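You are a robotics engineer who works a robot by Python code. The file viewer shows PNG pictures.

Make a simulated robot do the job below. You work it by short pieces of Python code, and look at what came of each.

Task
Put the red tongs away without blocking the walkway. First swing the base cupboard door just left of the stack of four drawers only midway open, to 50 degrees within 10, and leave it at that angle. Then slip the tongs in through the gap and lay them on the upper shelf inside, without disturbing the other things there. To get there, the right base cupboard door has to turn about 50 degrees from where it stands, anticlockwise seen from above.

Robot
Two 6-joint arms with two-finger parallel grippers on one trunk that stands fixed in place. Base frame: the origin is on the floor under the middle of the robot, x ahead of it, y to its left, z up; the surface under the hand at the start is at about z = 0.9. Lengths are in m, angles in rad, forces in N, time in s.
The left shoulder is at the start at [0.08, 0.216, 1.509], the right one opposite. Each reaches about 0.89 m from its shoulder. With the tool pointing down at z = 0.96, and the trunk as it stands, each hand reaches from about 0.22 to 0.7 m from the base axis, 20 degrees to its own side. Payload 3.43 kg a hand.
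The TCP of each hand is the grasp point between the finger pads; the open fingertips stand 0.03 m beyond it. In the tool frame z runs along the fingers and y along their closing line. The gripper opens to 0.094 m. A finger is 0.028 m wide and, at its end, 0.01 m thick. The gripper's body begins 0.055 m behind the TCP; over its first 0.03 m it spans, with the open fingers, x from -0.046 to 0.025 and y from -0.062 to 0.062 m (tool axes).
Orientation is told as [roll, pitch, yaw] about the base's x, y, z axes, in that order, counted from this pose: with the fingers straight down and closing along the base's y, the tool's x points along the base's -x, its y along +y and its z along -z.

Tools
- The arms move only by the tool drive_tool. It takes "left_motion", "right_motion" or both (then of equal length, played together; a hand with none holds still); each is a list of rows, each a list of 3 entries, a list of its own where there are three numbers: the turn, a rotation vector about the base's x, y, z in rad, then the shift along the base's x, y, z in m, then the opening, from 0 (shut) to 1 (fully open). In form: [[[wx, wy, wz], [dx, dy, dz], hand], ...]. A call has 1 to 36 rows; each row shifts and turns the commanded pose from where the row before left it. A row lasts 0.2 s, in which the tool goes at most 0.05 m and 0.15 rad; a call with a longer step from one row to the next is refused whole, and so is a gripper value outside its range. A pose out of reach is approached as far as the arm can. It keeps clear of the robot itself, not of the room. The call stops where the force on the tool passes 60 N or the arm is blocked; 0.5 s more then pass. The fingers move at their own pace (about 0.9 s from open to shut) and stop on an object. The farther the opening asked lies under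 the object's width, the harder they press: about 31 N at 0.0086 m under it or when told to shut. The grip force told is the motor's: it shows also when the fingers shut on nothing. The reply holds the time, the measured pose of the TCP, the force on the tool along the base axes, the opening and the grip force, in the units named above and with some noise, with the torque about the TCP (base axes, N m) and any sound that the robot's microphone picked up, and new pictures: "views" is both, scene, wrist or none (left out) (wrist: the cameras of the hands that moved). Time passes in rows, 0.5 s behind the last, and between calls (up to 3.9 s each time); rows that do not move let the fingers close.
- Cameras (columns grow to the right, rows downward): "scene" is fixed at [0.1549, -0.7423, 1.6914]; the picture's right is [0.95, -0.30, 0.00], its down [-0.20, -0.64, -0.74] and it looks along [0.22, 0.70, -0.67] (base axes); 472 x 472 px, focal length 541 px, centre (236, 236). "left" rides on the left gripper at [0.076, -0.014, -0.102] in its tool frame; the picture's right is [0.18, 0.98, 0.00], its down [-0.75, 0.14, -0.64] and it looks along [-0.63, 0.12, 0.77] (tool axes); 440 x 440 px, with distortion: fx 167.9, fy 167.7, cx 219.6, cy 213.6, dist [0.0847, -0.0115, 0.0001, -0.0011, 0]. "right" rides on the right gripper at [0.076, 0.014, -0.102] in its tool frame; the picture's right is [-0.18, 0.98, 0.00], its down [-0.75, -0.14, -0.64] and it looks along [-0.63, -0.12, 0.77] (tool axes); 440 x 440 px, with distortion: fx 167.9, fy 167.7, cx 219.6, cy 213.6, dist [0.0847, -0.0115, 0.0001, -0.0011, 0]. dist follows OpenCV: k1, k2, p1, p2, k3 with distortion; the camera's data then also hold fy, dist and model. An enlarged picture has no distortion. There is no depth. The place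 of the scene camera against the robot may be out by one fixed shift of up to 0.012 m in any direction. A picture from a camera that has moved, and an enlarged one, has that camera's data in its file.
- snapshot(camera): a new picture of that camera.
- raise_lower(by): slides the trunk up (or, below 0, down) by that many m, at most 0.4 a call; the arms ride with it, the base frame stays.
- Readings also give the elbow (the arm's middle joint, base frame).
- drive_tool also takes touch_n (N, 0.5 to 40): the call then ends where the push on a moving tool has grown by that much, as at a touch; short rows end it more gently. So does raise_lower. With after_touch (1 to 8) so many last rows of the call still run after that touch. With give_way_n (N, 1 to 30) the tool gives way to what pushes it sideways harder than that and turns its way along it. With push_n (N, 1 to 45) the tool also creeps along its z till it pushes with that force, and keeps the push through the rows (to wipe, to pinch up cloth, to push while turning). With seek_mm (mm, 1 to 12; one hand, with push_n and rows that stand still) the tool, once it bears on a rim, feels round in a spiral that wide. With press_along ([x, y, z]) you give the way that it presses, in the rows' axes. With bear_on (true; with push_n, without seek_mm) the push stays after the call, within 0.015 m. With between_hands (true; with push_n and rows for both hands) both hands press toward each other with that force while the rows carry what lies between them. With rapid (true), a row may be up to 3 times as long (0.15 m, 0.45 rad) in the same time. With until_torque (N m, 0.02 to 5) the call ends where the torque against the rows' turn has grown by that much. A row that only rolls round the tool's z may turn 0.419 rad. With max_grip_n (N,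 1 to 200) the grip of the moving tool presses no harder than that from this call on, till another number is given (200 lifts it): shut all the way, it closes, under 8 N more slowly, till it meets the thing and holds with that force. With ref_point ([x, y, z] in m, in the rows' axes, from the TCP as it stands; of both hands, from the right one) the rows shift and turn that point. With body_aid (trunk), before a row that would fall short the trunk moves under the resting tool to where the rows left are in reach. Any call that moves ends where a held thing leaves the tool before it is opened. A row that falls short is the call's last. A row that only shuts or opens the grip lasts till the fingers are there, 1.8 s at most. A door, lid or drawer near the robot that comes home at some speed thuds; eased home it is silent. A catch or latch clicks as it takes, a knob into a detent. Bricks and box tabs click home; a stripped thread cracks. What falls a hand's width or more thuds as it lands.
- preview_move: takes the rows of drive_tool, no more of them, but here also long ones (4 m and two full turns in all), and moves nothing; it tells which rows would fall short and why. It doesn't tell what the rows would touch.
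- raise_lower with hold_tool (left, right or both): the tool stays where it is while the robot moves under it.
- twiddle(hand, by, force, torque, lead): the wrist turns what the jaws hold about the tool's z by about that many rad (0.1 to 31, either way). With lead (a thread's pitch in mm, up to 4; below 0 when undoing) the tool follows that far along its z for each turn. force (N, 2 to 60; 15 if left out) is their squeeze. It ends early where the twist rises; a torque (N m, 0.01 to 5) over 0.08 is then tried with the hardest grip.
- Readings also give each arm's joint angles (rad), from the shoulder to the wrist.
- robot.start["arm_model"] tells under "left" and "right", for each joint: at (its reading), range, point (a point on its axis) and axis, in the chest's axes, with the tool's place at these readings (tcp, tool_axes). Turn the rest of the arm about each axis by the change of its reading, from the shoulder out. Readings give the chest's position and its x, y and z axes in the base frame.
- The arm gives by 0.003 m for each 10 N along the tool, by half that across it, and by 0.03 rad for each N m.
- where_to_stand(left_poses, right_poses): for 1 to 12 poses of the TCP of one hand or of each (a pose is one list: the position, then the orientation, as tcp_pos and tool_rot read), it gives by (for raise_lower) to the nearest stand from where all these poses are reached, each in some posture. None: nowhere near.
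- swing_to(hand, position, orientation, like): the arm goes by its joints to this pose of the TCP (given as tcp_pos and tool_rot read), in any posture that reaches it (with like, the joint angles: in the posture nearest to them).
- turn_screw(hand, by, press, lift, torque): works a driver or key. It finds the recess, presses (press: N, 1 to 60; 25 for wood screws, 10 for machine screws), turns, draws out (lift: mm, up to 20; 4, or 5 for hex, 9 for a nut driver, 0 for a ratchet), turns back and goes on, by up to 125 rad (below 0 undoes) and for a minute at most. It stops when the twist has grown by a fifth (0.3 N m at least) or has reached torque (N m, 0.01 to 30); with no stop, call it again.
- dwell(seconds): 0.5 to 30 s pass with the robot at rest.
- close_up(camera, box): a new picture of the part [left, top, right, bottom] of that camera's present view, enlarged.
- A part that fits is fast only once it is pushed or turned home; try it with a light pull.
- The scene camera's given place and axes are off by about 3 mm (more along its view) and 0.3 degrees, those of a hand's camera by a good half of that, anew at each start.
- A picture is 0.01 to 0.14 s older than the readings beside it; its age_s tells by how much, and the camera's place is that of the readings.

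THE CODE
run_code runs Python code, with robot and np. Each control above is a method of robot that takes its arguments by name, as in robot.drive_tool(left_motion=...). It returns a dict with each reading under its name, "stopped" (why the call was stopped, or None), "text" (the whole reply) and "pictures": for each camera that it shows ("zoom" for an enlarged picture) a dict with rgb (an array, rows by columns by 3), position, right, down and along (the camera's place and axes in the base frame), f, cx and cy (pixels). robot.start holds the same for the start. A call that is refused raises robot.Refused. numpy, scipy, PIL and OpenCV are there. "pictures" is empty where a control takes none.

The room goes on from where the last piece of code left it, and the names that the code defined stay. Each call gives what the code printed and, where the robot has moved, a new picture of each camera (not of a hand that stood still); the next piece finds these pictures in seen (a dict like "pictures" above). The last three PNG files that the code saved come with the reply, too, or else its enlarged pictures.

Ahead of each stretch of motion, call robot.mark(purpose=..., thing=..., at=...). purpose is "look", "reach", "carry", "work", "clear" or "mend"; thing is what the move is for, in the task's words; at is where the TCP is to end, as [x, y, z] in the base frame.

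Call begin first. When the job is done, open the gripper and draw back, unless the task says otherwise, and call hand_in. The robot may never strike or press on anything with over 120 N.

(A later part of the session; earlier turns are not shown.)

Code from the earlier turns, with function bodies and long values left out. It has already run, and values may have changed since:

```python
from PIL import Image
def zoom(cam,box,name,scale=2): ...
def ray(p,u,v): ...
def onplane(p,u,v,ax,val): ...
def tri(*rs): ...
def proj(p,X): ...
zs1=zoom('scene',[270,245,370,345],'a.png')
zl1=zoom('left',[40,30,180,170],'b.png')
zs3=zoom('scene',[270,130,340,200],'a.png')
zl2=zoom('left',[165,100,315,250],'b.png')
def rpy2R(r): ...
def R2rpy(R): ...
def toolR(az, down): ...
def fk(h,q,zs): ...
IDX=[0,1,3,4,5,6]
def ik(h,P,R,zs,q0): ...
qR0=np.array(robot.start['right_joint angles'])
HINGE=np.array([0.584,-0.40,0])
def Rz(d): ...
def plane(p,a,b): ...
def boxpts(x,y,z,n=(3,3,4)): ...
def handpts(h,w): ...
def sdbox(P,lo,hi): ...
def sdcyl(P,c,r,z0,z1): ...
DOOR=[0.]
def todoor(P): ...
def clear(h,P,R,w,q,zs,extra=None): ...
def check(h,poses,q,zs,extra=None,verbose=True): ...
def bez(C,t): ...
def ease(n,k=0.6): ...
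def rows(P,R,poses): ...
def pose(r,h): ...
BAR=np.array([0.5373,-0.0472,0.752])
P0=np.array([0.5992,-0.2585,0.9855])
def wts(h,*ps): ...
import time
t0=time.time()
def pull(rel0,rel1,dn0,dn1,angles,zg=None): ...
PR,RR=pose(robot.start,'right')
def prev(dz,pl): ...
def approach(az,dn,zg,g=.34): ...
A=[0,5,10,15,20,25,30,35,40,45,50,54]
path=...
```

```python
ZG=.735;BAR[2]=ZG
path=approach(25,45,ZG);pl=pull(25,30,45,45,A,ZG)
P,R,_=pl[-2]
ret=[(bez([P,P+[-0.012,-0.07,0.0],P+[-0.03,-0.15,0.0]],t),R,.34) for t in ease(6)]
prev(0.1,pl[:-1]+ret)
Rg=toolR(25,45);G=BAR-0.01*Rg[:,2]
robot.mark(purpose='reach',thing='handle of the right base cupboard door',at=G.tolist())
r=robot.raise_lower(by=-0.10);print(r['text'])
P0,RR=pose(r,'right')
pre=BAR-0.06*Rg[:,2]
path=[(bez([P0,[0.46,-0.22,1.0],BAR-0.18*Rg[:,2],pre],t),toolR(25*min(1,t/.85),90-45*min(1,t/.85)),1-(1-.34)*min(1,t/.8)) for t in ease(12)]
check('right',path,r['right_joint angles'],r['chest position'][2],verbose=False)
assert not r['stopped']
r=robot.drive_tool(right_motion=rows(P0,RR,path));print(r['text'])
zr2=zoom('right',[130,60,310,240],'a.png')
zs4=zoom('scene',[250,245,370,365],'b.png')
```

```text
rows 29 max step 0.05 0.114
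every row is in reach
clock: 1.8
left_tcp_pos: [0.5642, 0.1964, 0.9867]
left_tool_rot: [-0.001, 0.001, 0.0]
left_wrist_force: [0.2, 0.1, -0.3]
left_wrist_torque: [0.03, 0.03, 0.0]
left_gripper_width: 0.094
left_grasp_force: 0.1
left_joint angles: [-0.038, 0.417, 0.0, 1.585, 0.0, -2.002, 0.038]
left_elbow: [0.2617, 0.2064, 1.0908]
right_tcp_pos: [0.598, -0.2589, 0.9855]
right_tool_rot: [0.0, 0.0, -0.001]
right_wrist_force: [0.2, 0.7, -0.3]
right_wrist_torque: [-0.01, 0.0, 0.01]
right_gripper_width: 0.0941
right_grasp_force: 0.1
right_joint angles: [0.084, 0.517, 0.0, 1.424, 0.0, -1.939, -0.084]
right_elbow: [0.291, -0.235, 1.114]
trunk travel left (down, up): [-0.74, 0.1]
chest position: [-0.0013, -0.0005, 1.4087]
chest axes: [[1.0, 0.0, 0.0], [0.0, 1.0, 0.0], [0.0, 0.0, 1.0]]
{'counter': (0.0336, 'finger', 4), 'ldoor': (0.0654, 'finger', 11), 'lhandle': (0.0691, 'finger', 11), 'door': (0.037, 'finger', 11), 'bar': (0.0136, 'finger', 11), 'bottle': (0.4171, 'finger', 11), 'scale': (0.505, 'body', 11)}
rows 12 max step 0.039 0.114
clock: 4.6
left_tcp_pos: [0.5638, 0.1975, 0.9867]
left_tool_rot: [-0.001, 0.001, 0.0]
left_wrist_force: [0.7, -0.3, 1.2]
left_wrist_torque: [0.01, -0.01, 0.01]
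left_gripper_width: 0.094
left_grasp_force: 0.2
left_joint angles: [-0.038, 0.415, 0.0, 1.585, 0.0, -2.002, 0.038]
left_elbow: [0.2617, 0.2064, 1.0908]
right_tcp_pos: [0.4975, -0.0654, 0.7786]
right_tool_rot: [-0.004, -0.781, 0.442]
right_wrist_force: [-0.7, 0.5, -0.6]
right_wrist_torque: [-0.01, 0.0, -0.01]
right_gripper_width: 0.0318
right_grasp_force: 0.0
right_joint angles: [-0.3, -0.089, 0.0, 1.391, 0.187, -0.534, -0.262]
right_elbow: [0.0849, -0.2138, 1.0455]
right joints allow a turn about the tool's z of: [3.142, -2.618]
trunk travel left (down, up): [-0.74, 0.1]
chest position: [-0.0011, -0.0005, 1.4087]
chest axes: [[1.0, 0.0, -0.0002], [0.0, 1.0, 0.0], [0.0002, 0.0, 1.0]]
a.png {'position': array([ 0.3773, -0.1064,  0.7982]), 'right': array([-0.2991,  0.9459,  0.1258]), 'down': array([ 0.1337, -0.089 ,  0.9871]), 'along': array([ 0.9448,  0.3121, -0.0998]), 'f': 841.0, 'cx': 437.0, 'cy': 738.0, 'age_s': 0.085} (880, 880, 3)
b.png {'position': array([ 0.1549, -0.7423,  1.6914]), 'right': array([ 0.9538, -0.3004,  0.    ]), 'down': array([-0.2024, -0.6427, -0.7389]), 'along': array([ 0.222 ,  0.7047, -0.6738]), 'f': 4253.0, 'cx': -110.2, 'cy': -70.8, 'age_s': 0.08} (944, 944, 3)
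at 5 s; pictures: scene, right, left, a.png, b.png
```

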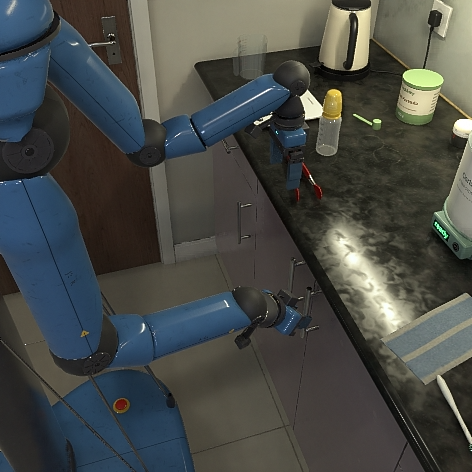

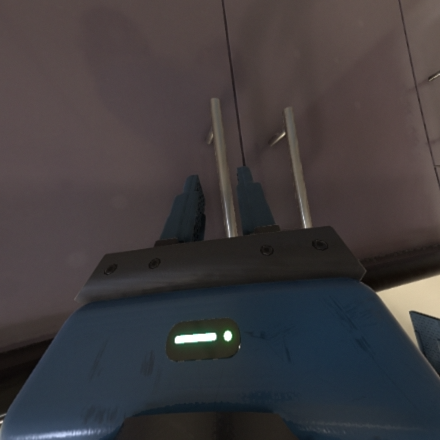

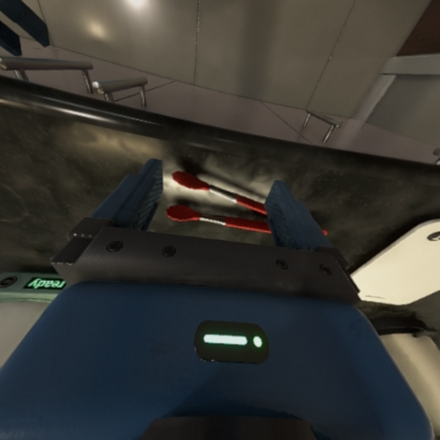

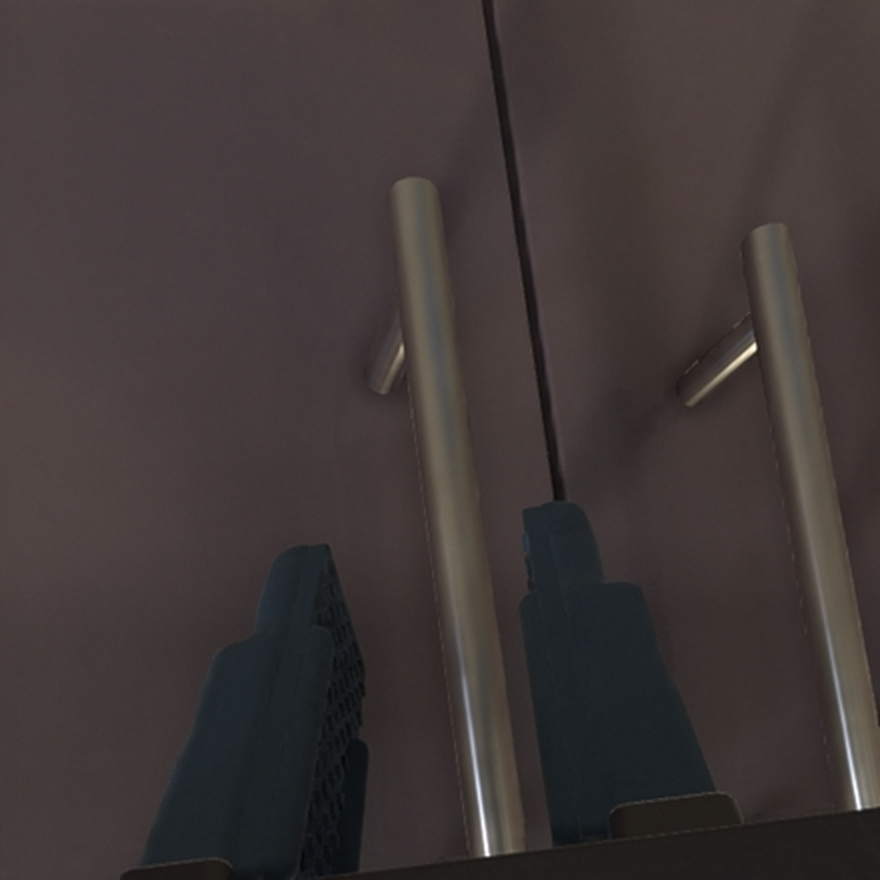

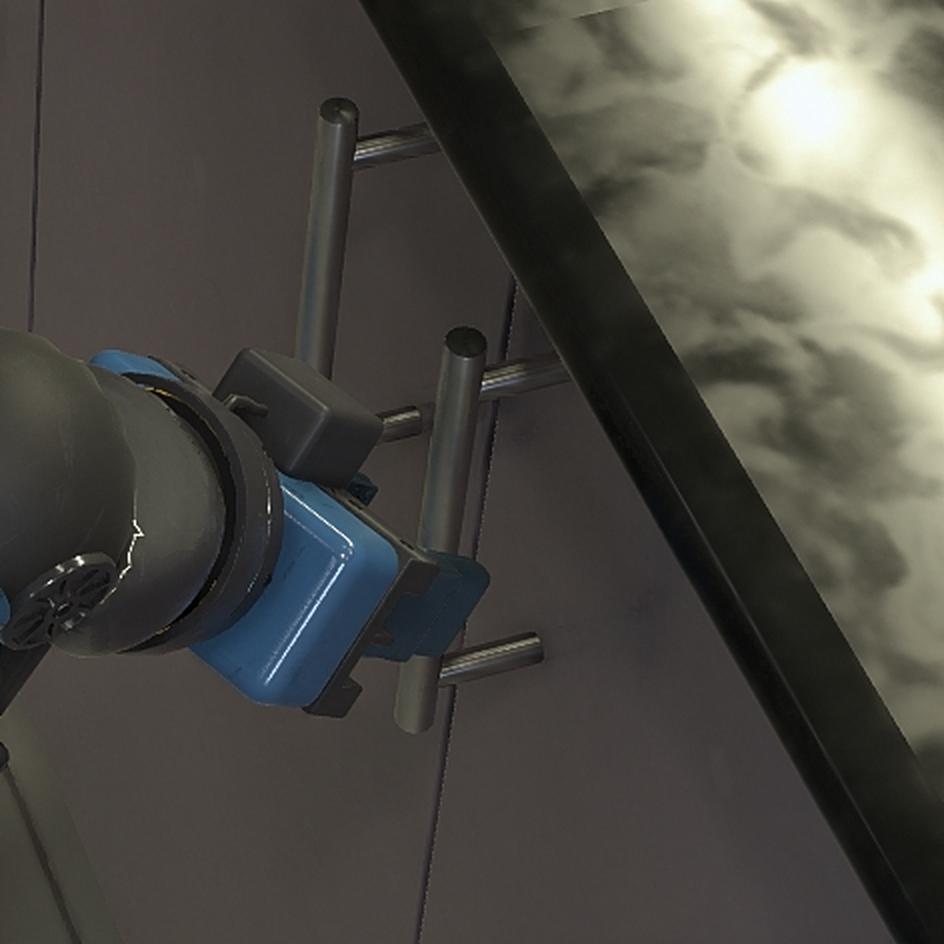

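```python
print(proj(zr2,[[.5373,-.0472,.663],[.5373,-.0472,.80],[.5373,.0453,.663],[.575,-.0472,.683],[.575,.0453,.683],[.575,-.002,.70]]))
print('bot',tri(ray(zr2,414,192),ray(zl1,472,222),ray(zs1,308,863)))
print('botL',tri(ray(zr2,765,238),ray(zl1,735,282),ray(zs1,171,588)))
print('post',tri(ray(zr2,379,383),ray(zs1,455,777)),tri(ray(zr2,686,394),ray(zs1,310,503)))
print(onplane(zr2,498,850,0,.5373),onplane(zr2,414,192,0,.5373))
zr3=zoom('right',[0,0,440,440],'a.png')
zs5=zoom('scene',[270,140,340,210],'b.png')
zl3=zoom('left',[155,130,335,310],'c.png')
```

```text
[[396.2817 199.1866]
 [478.5264 826.832 ]
 [748.9096 239.9005]
 [368.6099 378.9178]
 [676.2207 392.9344]
 [537.0608 445.1816]]
bot (array([ 0.5368, -0.0457,  0.6625]), [0.0024992475819852673, 0.0013596246428535267, 0.0015233502176424552])
botL (array([0.5363, 0.046 , 0.6643]), [0.0025197352997772876, 0.0010139542304697861, 0.0016054038908256585])
post (array([ 0.5758, -0.0453,  0.6827]), [0.001355723615355864, 0.0013557236153557]) (array([0.5756, 0.048 , 0.6825]), [0.0010802543782779288, 0.0010802543782778248])
[ 0.5373 -0.0437  0.8051] [ 0.5373 -0.0429  0.6608]
a.png {'position': array([ 0.3773, -0.1064,  0.7982]), 'right': array([-0.2991,  0.9459,  0.1258]), 'down': array([ 0.1337, -0.089 ,  0.9871]), 'along': array([ 0.9448,  0.3121, -0.0998]), 'f': 368.2, 'cx': 437.8, 'cy': 428.6, 'age_s': 0.085} (880, 880, 3)
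b.png {'position': array([ 0.1549, -0.7423,  1.6914]), 'right': array([ 0.9538, -0.3004,  0.    ]), 'down': array([-0.2024, -0.6427, -0.7389]), 'along': array([ 0.222 ,  0.7047, -0.6738]), 'f': 7290.8, 'cx': -458.6, 'cy': 1294.6, 'age_s': 0.08} (944, 944, 3)
c.png {'position': array([0.4873, 0.1842, 1.0886]), 'right': array([-0.185 ,  0.9827,  0.    ]), 'down': array([0.7535, 0.1418, 0.6419]), 'along': array([ 0.6308,  0.1188, -0.7667]), 'f': 839.8, 'cx': 319.8, 'cy': 409.8, 'age_s': 0.096} (880, 880, 3)
at 5 s; pictures: a.png, b.png, c.png
```

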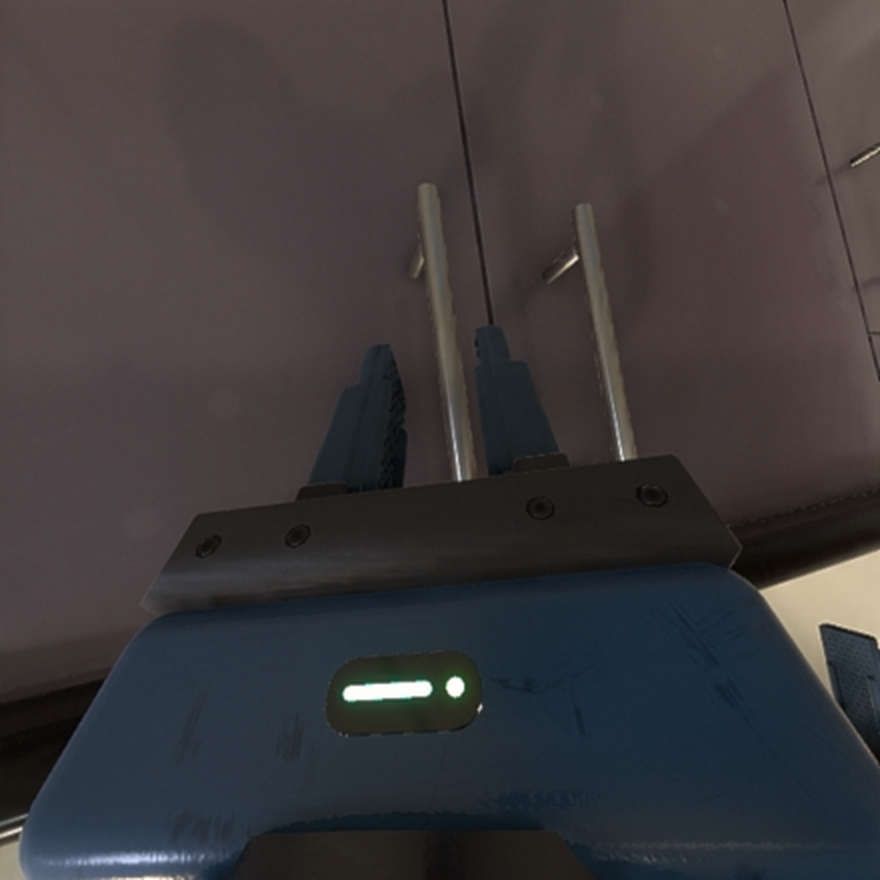

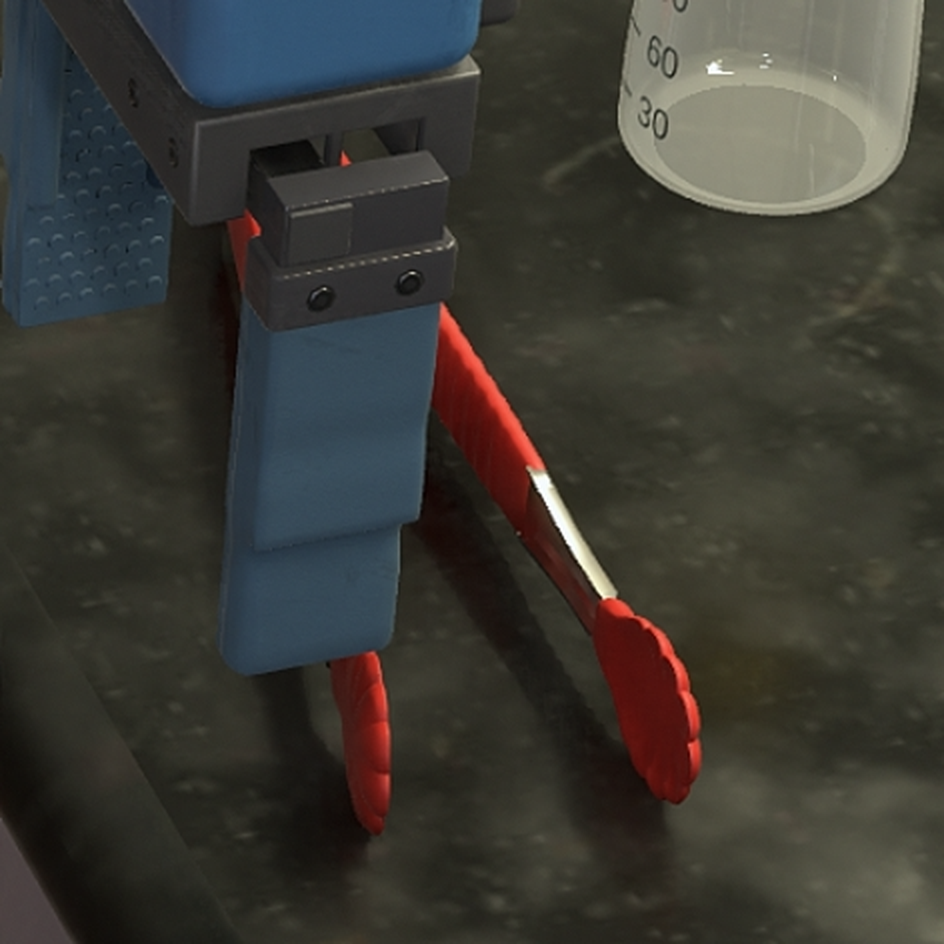

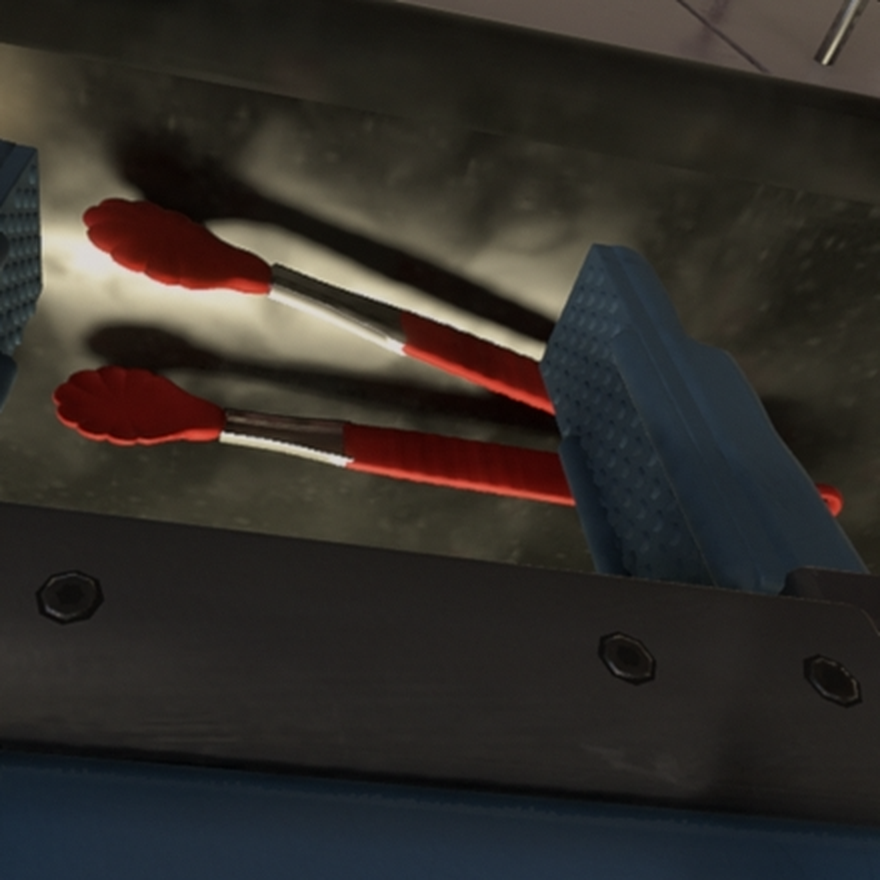

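```python
BAR=np.array([0.5362,-0.0448,ZG]);HINGE=np.array([0.584,-0.398,0])
G=BAR-0.01*Rg[:,2]
P,R=pose(r,'right')
ps=[(P+(G-P)*t,Rg,.34) for t in (.4,.78,1)]+[(G,Rg,0)]
r=robot.drive_tool(right_motion=rows(P,R,ps));print(r['text'])
```

```text
rows 4 max step 0.021 0.006
clock: 6.3
left_tcp_pos: [0.5638, 0.1975, 0.9867]
left_tool_rot: [-0.001, 0.001, 0.0]
left_wrist_force: [0.3, 0.1, -0.1]
left_wrist_torque: [0.0, -0.04, 0.01]
left_gripper_width: 0.094
left_grasp_force: 0.1
left_joint angles: [-0.038, 0.415, 0.0, 1.585, 0.0, -2.002, 0.038]
left_elbow: [0.2617, 0.2064, 1.0908]
right_tcp_pos: [0.5312, -0.0474, 0.7407]
right_tool_rot: [0.004, -0.787, 0.424]
right_wrist_force: [0.7, 0.0, 0.1]
right_wrist_torque: [-0.02, 0.02, -0.01]
right_gripper_width: 0.0161
right_grasp_force: 30.6
right_joint angles: [-0.326, 0.07, 0.0, 1.08, 0.209, -0.374, -0.267]
right_elbow: [0.1377, -0.1966, 1.0486]
right joints allow a turn about the tool's z of: [3.316, -2.618]
trunk travel left (down, up): [-0.74, 0.1]
chest position: [-0.001, -0.0005, 1.4087]
chest axes: [[1.0, 0.0, -0.0002], [0.0, 1.0, 0.0], [0.0002, 0.0, 1.0]]
at 6 s; pictures: scene, right
```

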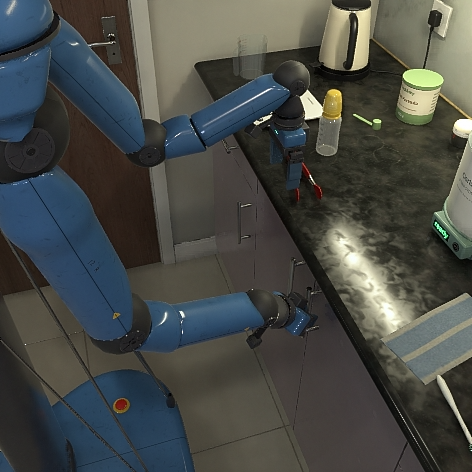

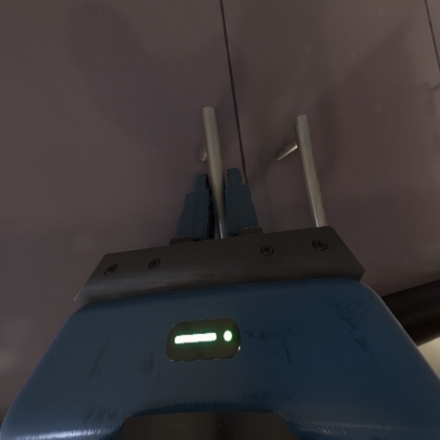

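```python
Pg,Rgr=pose(r,'right')
def arc(a,H=None):
    H=HINGE if H is None else H
    return H+Rz(a)@(Pg-H),Rz(a*1.1)@Rgr,0.
robot.mark(purpose='work',thing='right base cupboard door',at=arc(50)[0].tolist())
ps=[arc(a) for a in (0.8,2.2,4.2,6.7,9.5,12.5,15.5,18.5,21.5,24)]
r=robot.drive_tool(right_motion=rows(Pg,Rgr,ps),give_way_n=8);print(r['text'])
print('planned',ps[-1][0],R2rpy(ps[-1][1]))
```

```text
rows 10 max step 0.019 0.058
clock: 8.7
left_tcp_pos: [0.563, 0.1972, 0.9851]
left_tool_rot: [-0.001, 0.001, 0.0]
left_wrist_force: [0.0, 0.6, 0.5]
left_wrist_torque: [0.02, 0.04, 0.04]
left_gripper_width: 0.094
left_grasp_force: 0.0
left_joint angles: [-0.038, 0.417, 0.0, 1.585, 0.0, -2.002, 0.038]
left_elbow: [0.2617, 0.2064, 1.0908]
right_tcp_pos: [0.3912, -0.096, 0.7425]
right_tool_rot: [0.009, -0.794, 0.896]
right_wrist_force: [-3.8, 7.5, 1.3]
right_wrist_torque: [-0.01, 0.02, 0.12]
right_gripper_width: 0.0163
right_grasp_force: 31.5
right_joint angles: [-0.017, -0.25, 0.0, 1.403, 0.876, -0.803, -1.4]
right_elbow: [0.0266, -0.2188, 1.0463]
right joints allow a turn about the tool's z of: [4.363, -1.571]
trunk travel left (down, up): [-0.74, 0.1]
chest position: [-0.0004, 0.0018, 1.4085]
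chest axes: [[1.0, 0.0, 0.0006], [0.0, 1.0, -0.0007], [-0.0006, 0.0007, 1.0]]
planned [ 0.3932 -0.0992  0.7407] [ 0.004  -0.787   0.8848]
at 9 s; pictures: scene, right
```

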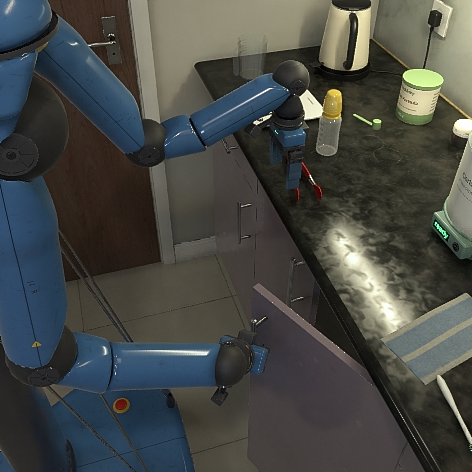

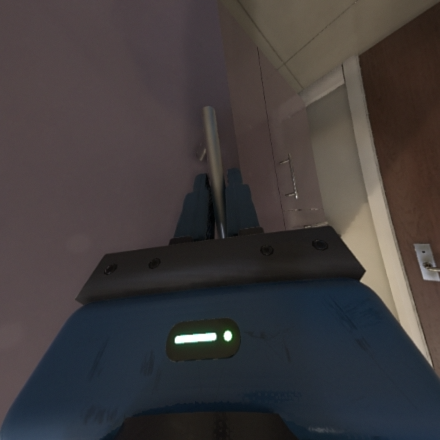

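```python
zs6=zoom('scene',[235,265,385,415],'a.png')
zl4=zoom('left',[0,0,200,200],'b.png')
```

```text
a.png {'position': array([ 0.1549, -0.7423,  1.6914]), 'right': array([ 0.9538, -0.3004,  0.    ]), 'down': array([-0.2024, -0.6427, -0.7389]), 'along': array([ 0.222 ,  0.7047, -0.6738]), 'f': 3402.4, 'cx': 6.2, 'cy': -182.6, 'age_s': 0.085} (944, 944, 3)
b.png {'position': array([0.4858, 0.185 , 1.0879]), 'right': array([-0.1853,  0.9826, -0.0014]), 'down': array([0.7524, 0.1428, 0.643 ]), 'along': array([ 0.6321,  0.1181, -0.7658]), 'f': 807.4, 'cx': 961.8, 'cy': 939.4, 'age_s': 0.102} (880, 880, 3)
at 9 s; pictures: a.png, b.png
```

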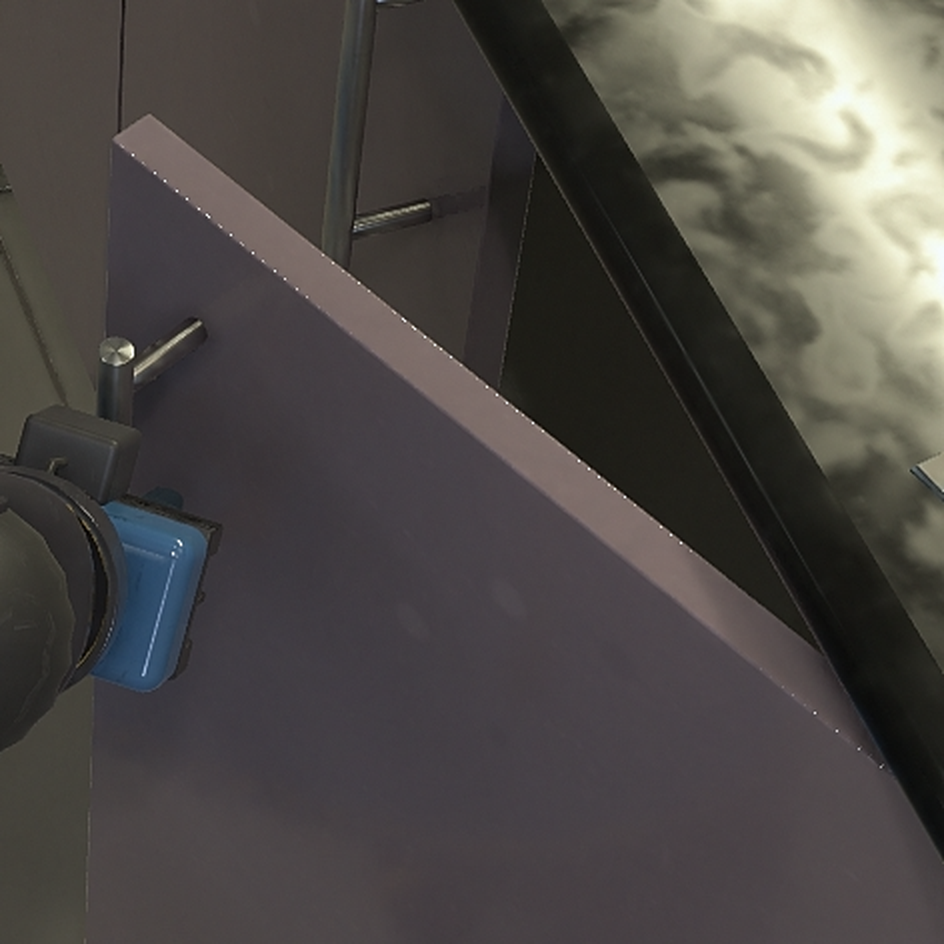

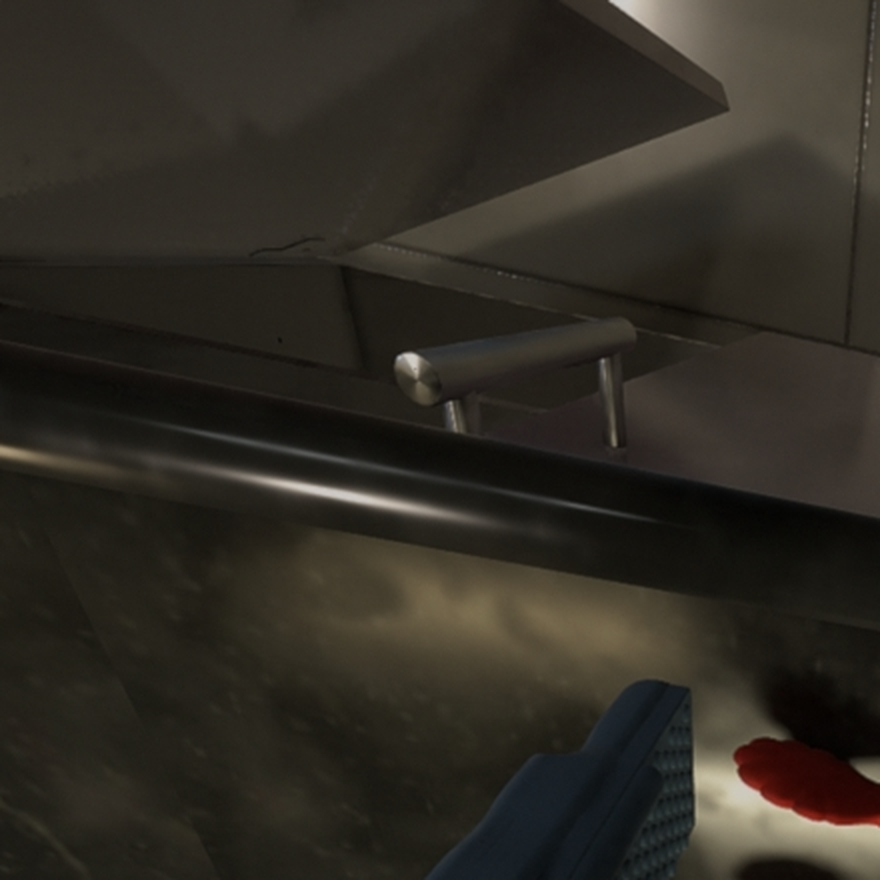

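```python
def doorang(p,a,b,z=.87):
    A_=onplane(p,*a,2,z);B_=onplane(p,*b,2,z);d=A_-B_;return round(np.degrees(np.arctan2(-d[0],d[1])),1),A_,B_
print(doorang(zs6,(114,139),(882,767)),doorang(zs6,(150,114),(682,543)))
b1=onplane(zs6,117,351,2,.8303);b0=onplane(zs1,370,410,2,.8303);print(b0,b1)
a=doorang(zs6,(114,139),(882,767))[0]
print('hinge from bar',np.linalg.solve((np.eye(3)-Rz(a))[:2,:2],(b1-Rz(a)@b0)[:2]))
P,R=pose(r,'right')
print('hinge from tcp',np.linalg.solve((np.eye(3)-Rz(a))[:2,:2],(P-Rz(a)@Pg)[:2]))
HINGE=np.array([0.575,-0.399,0])
ps=[(HINGE+Rz(d)@(P-HINGE),Rz(d*1.1)@R,0.) for d in (50-a)*ease(11,.8)]
print(robot.preview_move(right_motion=rows(P,R,ps))['text'],ps[-1][0])
```

```text
(np.float64(24.1), array([ 0.4124, -0.0415,  0.87  ]), array([ 0.5385, -0.3241,  0.87  ])) (np.float64(24.0), array([ 0.4271, -0.0347,  0.87  ]), array([ 0.5188, -0.2404,  0.87  ]))
[ 0.5378 -0.0473  0.8303] [ 0.3962 -0.0944  0.8303]
hinge from bar [ 0.5775 -0.4025]
hinge from tcp [ 0.575  -0.3996]
rows 11 max step 0.02 0.063
every row is in reach [ 0.2773 -0.2067  0.7425]
at 9 s; pictures: scene
```

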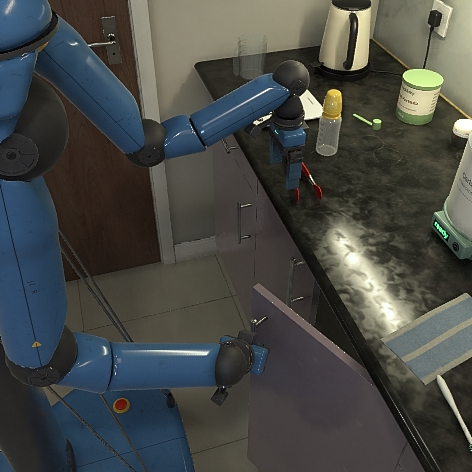

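```python
r=robot.drive_tool(right_motion=rows(P,R,ps),give_way_n=8);print(r['text'])
zs7=zoom('scene',[160,260,372,472],'a.png')
zl5=zoom('left',[0,0,120,120],'b.png')
```

```text
rows 11 max step 0.02 0.063
clock: 11.3
left_tcp_pos: [0.5635, 0.1969, 0.9848]
left_tool_rot: [-0.001, 0.001, 0.0]
left_wrist_force: [0.0, -0.5, -0.4]
left_wrist_torque: [0.0, -0.05, -0.03]
left_gripper_width: 0.094
left_grasp_force: 0.0
left_joint angles: [-0.037, 0.415, 0.0, 1.585, 0.0, -2.002, 0.038]
left_elbow: [0.2617, 0.2064, 1.0908]
right_tcp_pos: [0.278, -0.2072, 0.7419]
right_tool_rot: [-0.001, -0.793, 1.393]
right_wrist_force: [-1.8, 2.3, -0.7]
right_wrist_torque: [0.06, 0.01, 0.09]
right_gripper_width: 0.0162
right_grasp_force: 31.1
right_joint angles: [0.668, -0.257, 0.0, 1.408, 0.681, -1.592, -2.204]
right_elbow: [0.0344, -0.182, 1.0498]
right joints allow a turn about the tool's z of: [5.061, -0.698]
trunk travel left (down, up): [-0.74, 0.1]
chest position: [0.0004, 0.0006, 1.4094]
chest axes: [[1.0, 0.0, 0.0001], [0.0, 1.0, -0.0001], [-0.0001, 0.0001, 1.0]]
a.png {'position': array([ 0.1549, -0.7423,  1.6914]), 'right': array([ 0.9538, -0.3004,  0.    ]), 'down': array([-0.2024, -0.6427, -0.7389]), 'along': array([ 0.222 ,  0.7047, -0.6738]), 'f': 2407.4, 'cx': 338.4, 'cy': -106.8, 'age_s': 0.105} (944, 944, 3)
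b.png {'position': array([0.4862, 0.1845, 1.0876]), 'right': array([-0.1854,  0.9826, -0.0007]), 'down': array([0.7527, 0.1425, 0.6426]), 'along': array([ 0.6317,  0.1187, -0.7662]), 'f': 1359.4, 'cx': 1602.4, 'cy': 1563.0, 'age_s': 0.088} (880, 880, 3)
at 11 s; pictures: scene, right, a.png, b.png
```

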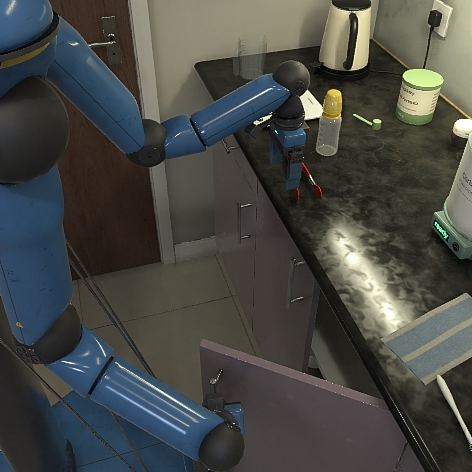

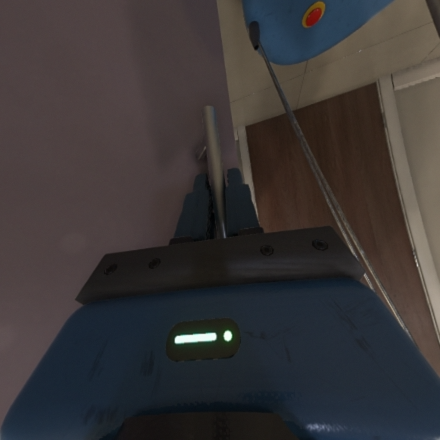

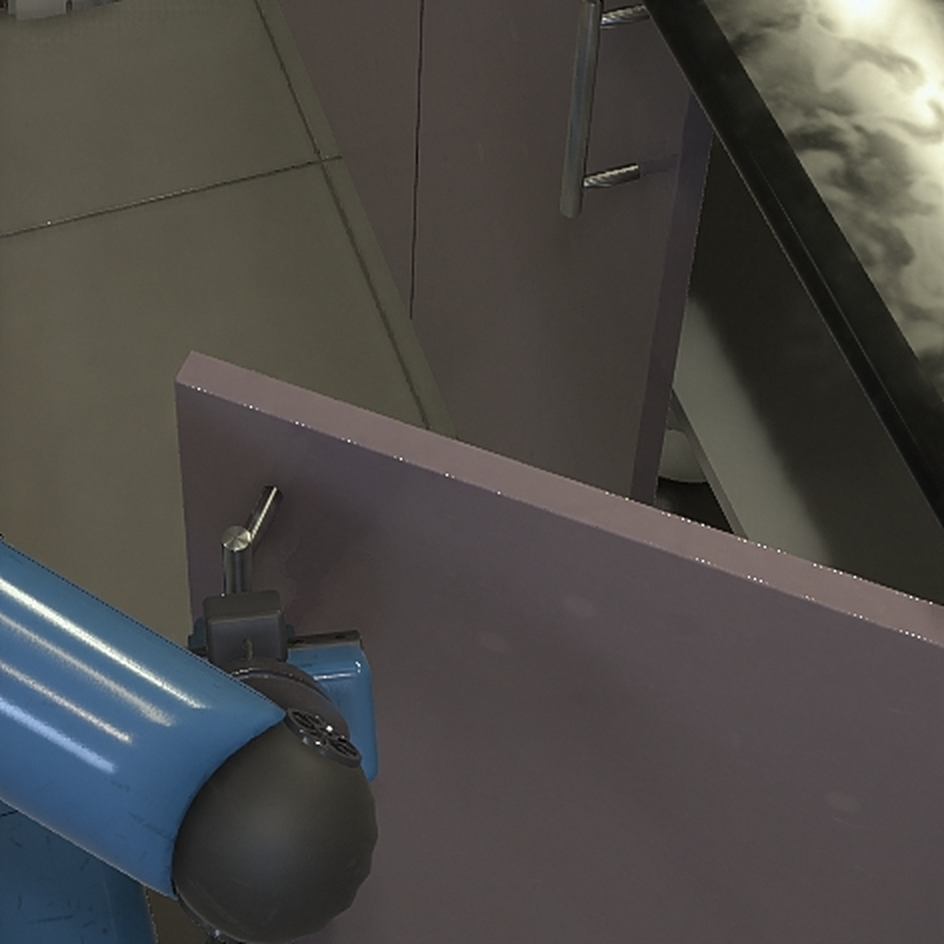

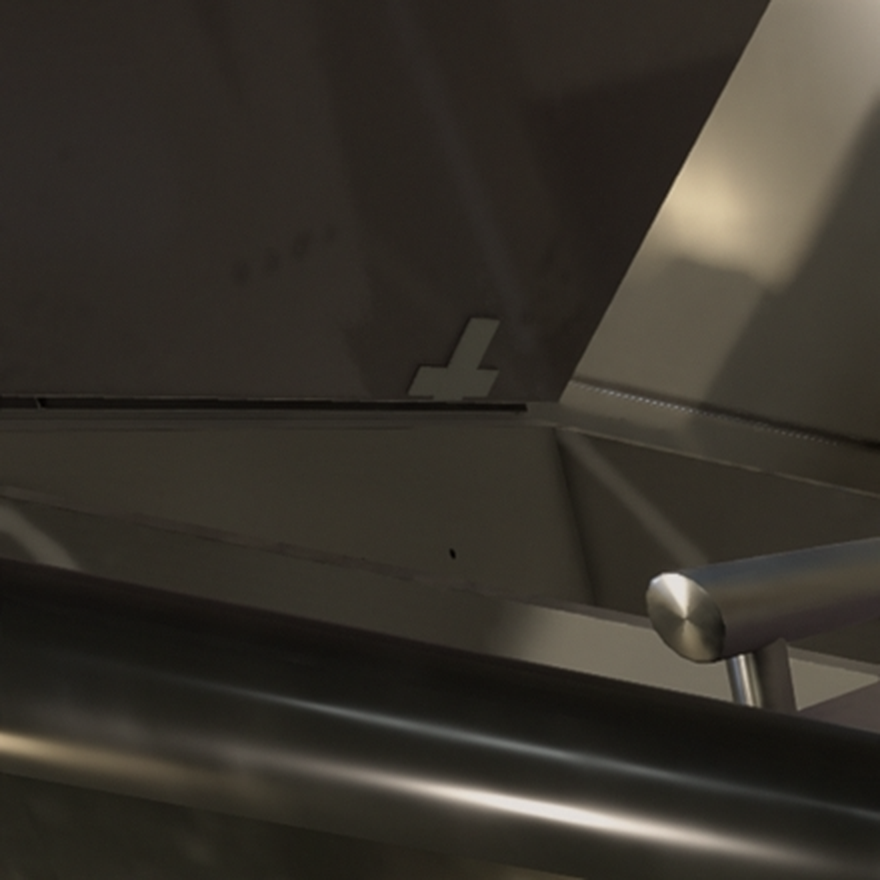

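```python
print(doorang(zs7,(175,382),(930,639)),doorang(zs7,(192,351),(860,577)))
n1,c1=plane(zs7,(673,390),(746,537));n2,c2=plane(zl5,(0,497),(879,674))
for y in (0,-.1,-.2,-.3): print(np.linalg.solve(np.array([n1,n2,[0,1,0]]),[c1,c2,y]))
def zoomb(cam,box,name,n=4,gamma=0.55,gain=1.3):
    acc=0
    for i in range(n):
        p=robot.close_up(camera=cam,box=box)['pictures']['zoom'];acc=acc+p['rgb'].astype(float)/n
    im=Image.fromarray((np.clip(gain*(acc/255)**gamma,0,1)*255).astype(np.uint8));im=im.resize((im.width*2,im.height*2),Image.LANCZOS);im.save(name)
    q=dict(p);q['f']=p['f']*2;q['cx']=p['cx']*2;q['cy']=p['cy']*2;q['rgb']=np.array(im);return q
zs8=zoomb('scene',[285,280,405,400],'a.png',gain=1.8)
print('tongs')
print(tri(ray(zs3,317,627),ray(zl2,399,377),ray(zl3,405,349)))
print(tri(ray(zs3,342,760),ray(zl2,281,322),ray(zl3,271,291)))
print(tri(ray(zs3,538,603),ray(zl2,352,494),ray(zl3,350,463)))
print(tri(ray(zs3,607,733),ray(zl2,236,469),ray(zl3,220,438)))
print('tips',tri(ray(zs5,376,822),ray(zl2,123,252),ray(zl3,83,215)),tri(ray(zs5,680,798),ray(zl2,88,432),ray(zl3,53,399)))
print('left only',tri(ray(zl2,399,377),ray(zl3,405,349)),tri(ray(zl2,352,494),ray(zl3,350,463)),tri(ray(zl2,802,548),ray(zl3,843,500)))
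for uv in((405,349),(350,463),(555,410),(574,500),(271,291),(220,438)):print(uv,onplane(zl3,*uv,2,.921))
```

```text
(np.float64(50.5), array([ 0.2707, -0.1495,  0.87  ]), array([ 0.5131, -0.3494,  0.87  ])) (np.float64(50.3), array([ 0.2815, -0.1363,  0.87  ]), array([ 0.4999, -0.3175,  0.87  ]))
[0.6013 0.     0.512 ]
[ 0.6038 -0.1     0.5035]
[ 0.6063 -0.2     0.495 ]
[ 0.6088 -0.3     0.4865]
tongs
(array([0.604 , 0.2265, 0.919 ]), [0.0014138218725550135, 0.001382576008001736, 0.0012176352354095299])
(array([0.5951, 0.1915, 0.9167]), [0.001117922727589159, 0.0011949954948760914, 0.0011964678019520771])
(array([0.6444, 0.2212, 0.9188]), [0.0016729457280067854, 0.0019301790297808236, 0.0011127774607300118])
(array([0.643 , 0.1849, 0.9168]), [0.0007389689530435269, 0.0013965328109168593, 0.0009894332378501231])
tips (array([0.5856, 0.1466, 0.9103]), [0.000888218583572757, 0.0005944361953172102, 0.0007505565324694431]) (array([0.6404, 0.1391, 0.9103]), [0.003030797812673321, 0.0006073732679657904, 0.0025563439932083177])
left only (array([0.6005, 0.2255, 0.9239]), [0.000904942057292469, 0.0009049420572924394]) (array([0.6383, 0.22  , 0.9256]), [0.0008453664495178288, 0.0008453664495178081]) (array([0.635 , 0.3666, 0.9173]), [0.0014878208131727426, 0.0014878208131729367])
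(405, 349) [0.6022 0.2271 0.921 ]
(350, 463) [0.6424 0.2219 0.921 ]
(555, 410) [0.6139 0.2704 0.921 ]
(574, 500) [0.6448 0.2878 0.921 ]
(271, 291) [0.5919 0.1923 0.921 ]
(220, 438) [0.6398 0.1857 0.921 ]
at 11 s; pictures: a.png
```

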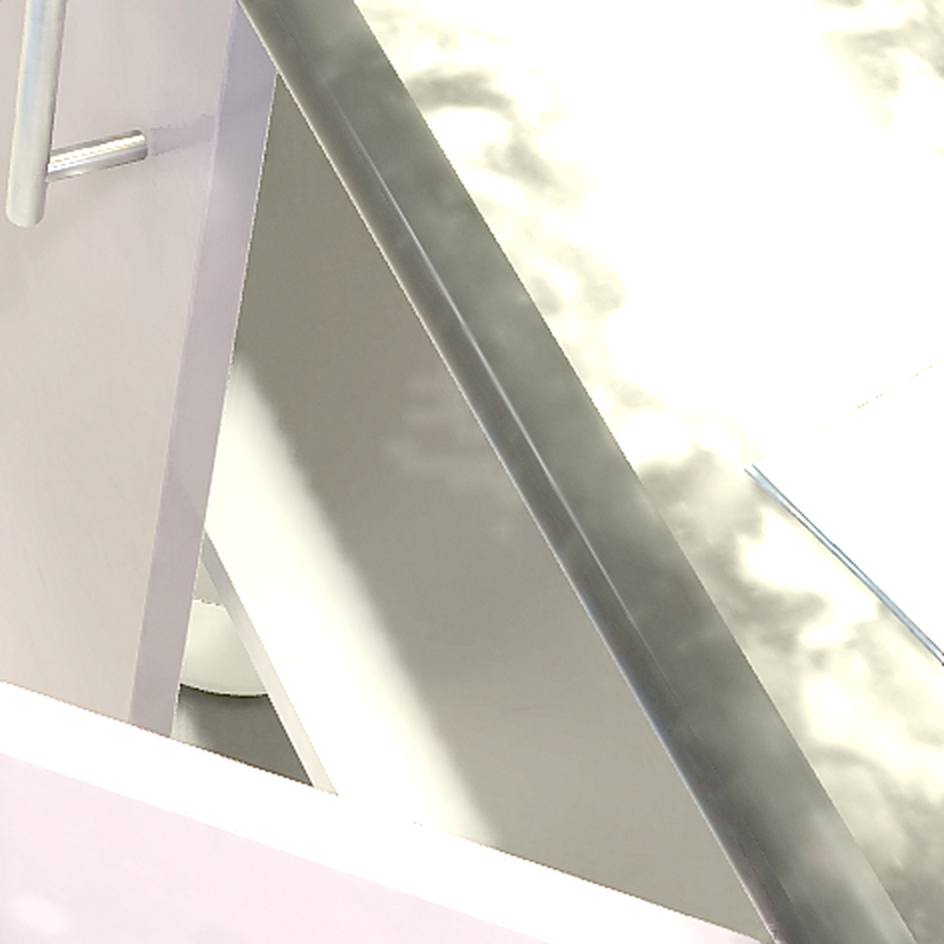

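```python
DOOR[0]=50.4
P,R=pose(r,'right')
ret=[(P,R,.33)]+[(bez([P,P+[-0.013,-0.07,0.0],P+[-0.025,-0.15,0.01]],t),R,.33+.67*max(0,(t-.35)/.65)) for t in ease(7)]
rw=rows(P,R,ret)
t=robot.preview_move(right_motion=rw)['text'];print(t)
check('right',ret,r['right_joint angles'],1.409,verbose=False)
assert 'every row' in t
robot.mark(purpose='clear',thing='right base cupboard door',at=ret[-1][0].tolist())
r=robot.drive_tool(right_motion=rw);print(r['text'])
zs9=zoom('scene',[160,260,372,472],'a.png')
```

```text
rows 8 max step 0.028 0.0
every row is in reach
{'counter': (0.2165, 'body', 0), 'ldoor': (0.322, 'finger', 0), 'lhandle': (0.3128, 'finger', 0), 'door': (0.0018, 'finger', 0), 'bar': (0.0081, 'finger', 0), 'bottle': (0.6631, 'finger', 0), 'scale': (0.72, 'finger', 0)}
clock: 13.5
left_tcp_pos: [0.5639, 0.1982, 0.9864]
left_tool_rot: [-0.001, 0.001, 0.0]
left_wrist_force: [-0.1, -0.5, 0.0]
left_wrist_torque: [0.0, 0.0, 0.01]
left_gripper_width: 0.094
left_grasp_force: 0.0
left_joint angles: [-0.038, 0.415, 0.0, 1.585, 0.0, -2.002, 0.038]
left_elbow: [0.2617, 0.2064, 1.0908]
right_tcp_pos: [0.2543, -0.3614, 0.7507]
right_tool_rot: [-0.003, -0.793, 1.391]
right_wrist_force: [0.0, -0.2, -0.2]
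right_wrist_torque: [-0.04, 0.06, -0.01]
right_gripper_width: 0.0943
right_grasp_force: 0.1
right_joint angles: [1.1, 0.017, 0.0, 1.178, 0.468, -1.841, -2.517]
right_elbow: [0.1001, -0.257, 1.0466]
right joints allow a turn about the tool's z of: [5.411, -0.349]
trunk travel left (down, up): [-0.74, 0.1]
chest position: [0.0007, 0.0001, 1.4094]
chest axes: [[1.0, 0.0, -0.0001], [0.0, 1.0, 0.0002], [0.0001, -0.0002, 1.0]]
a.png {'position': array([ 0.1549, -0.7423,  1.6914]), 'right': array([ 0.9538, -0.3004,  0.    ]), 'down': array([-0.2024, -0.6427, -0.7389]), 'along': array([ 0.222 ,  0.7047, -0.6738]), 'f': 2407.4, 'cx': 338.4, 'cy': -106.8, 'age_s': 0.091} (944, 944, 3)
at 14 s; pictures: scene, right, a.png
```

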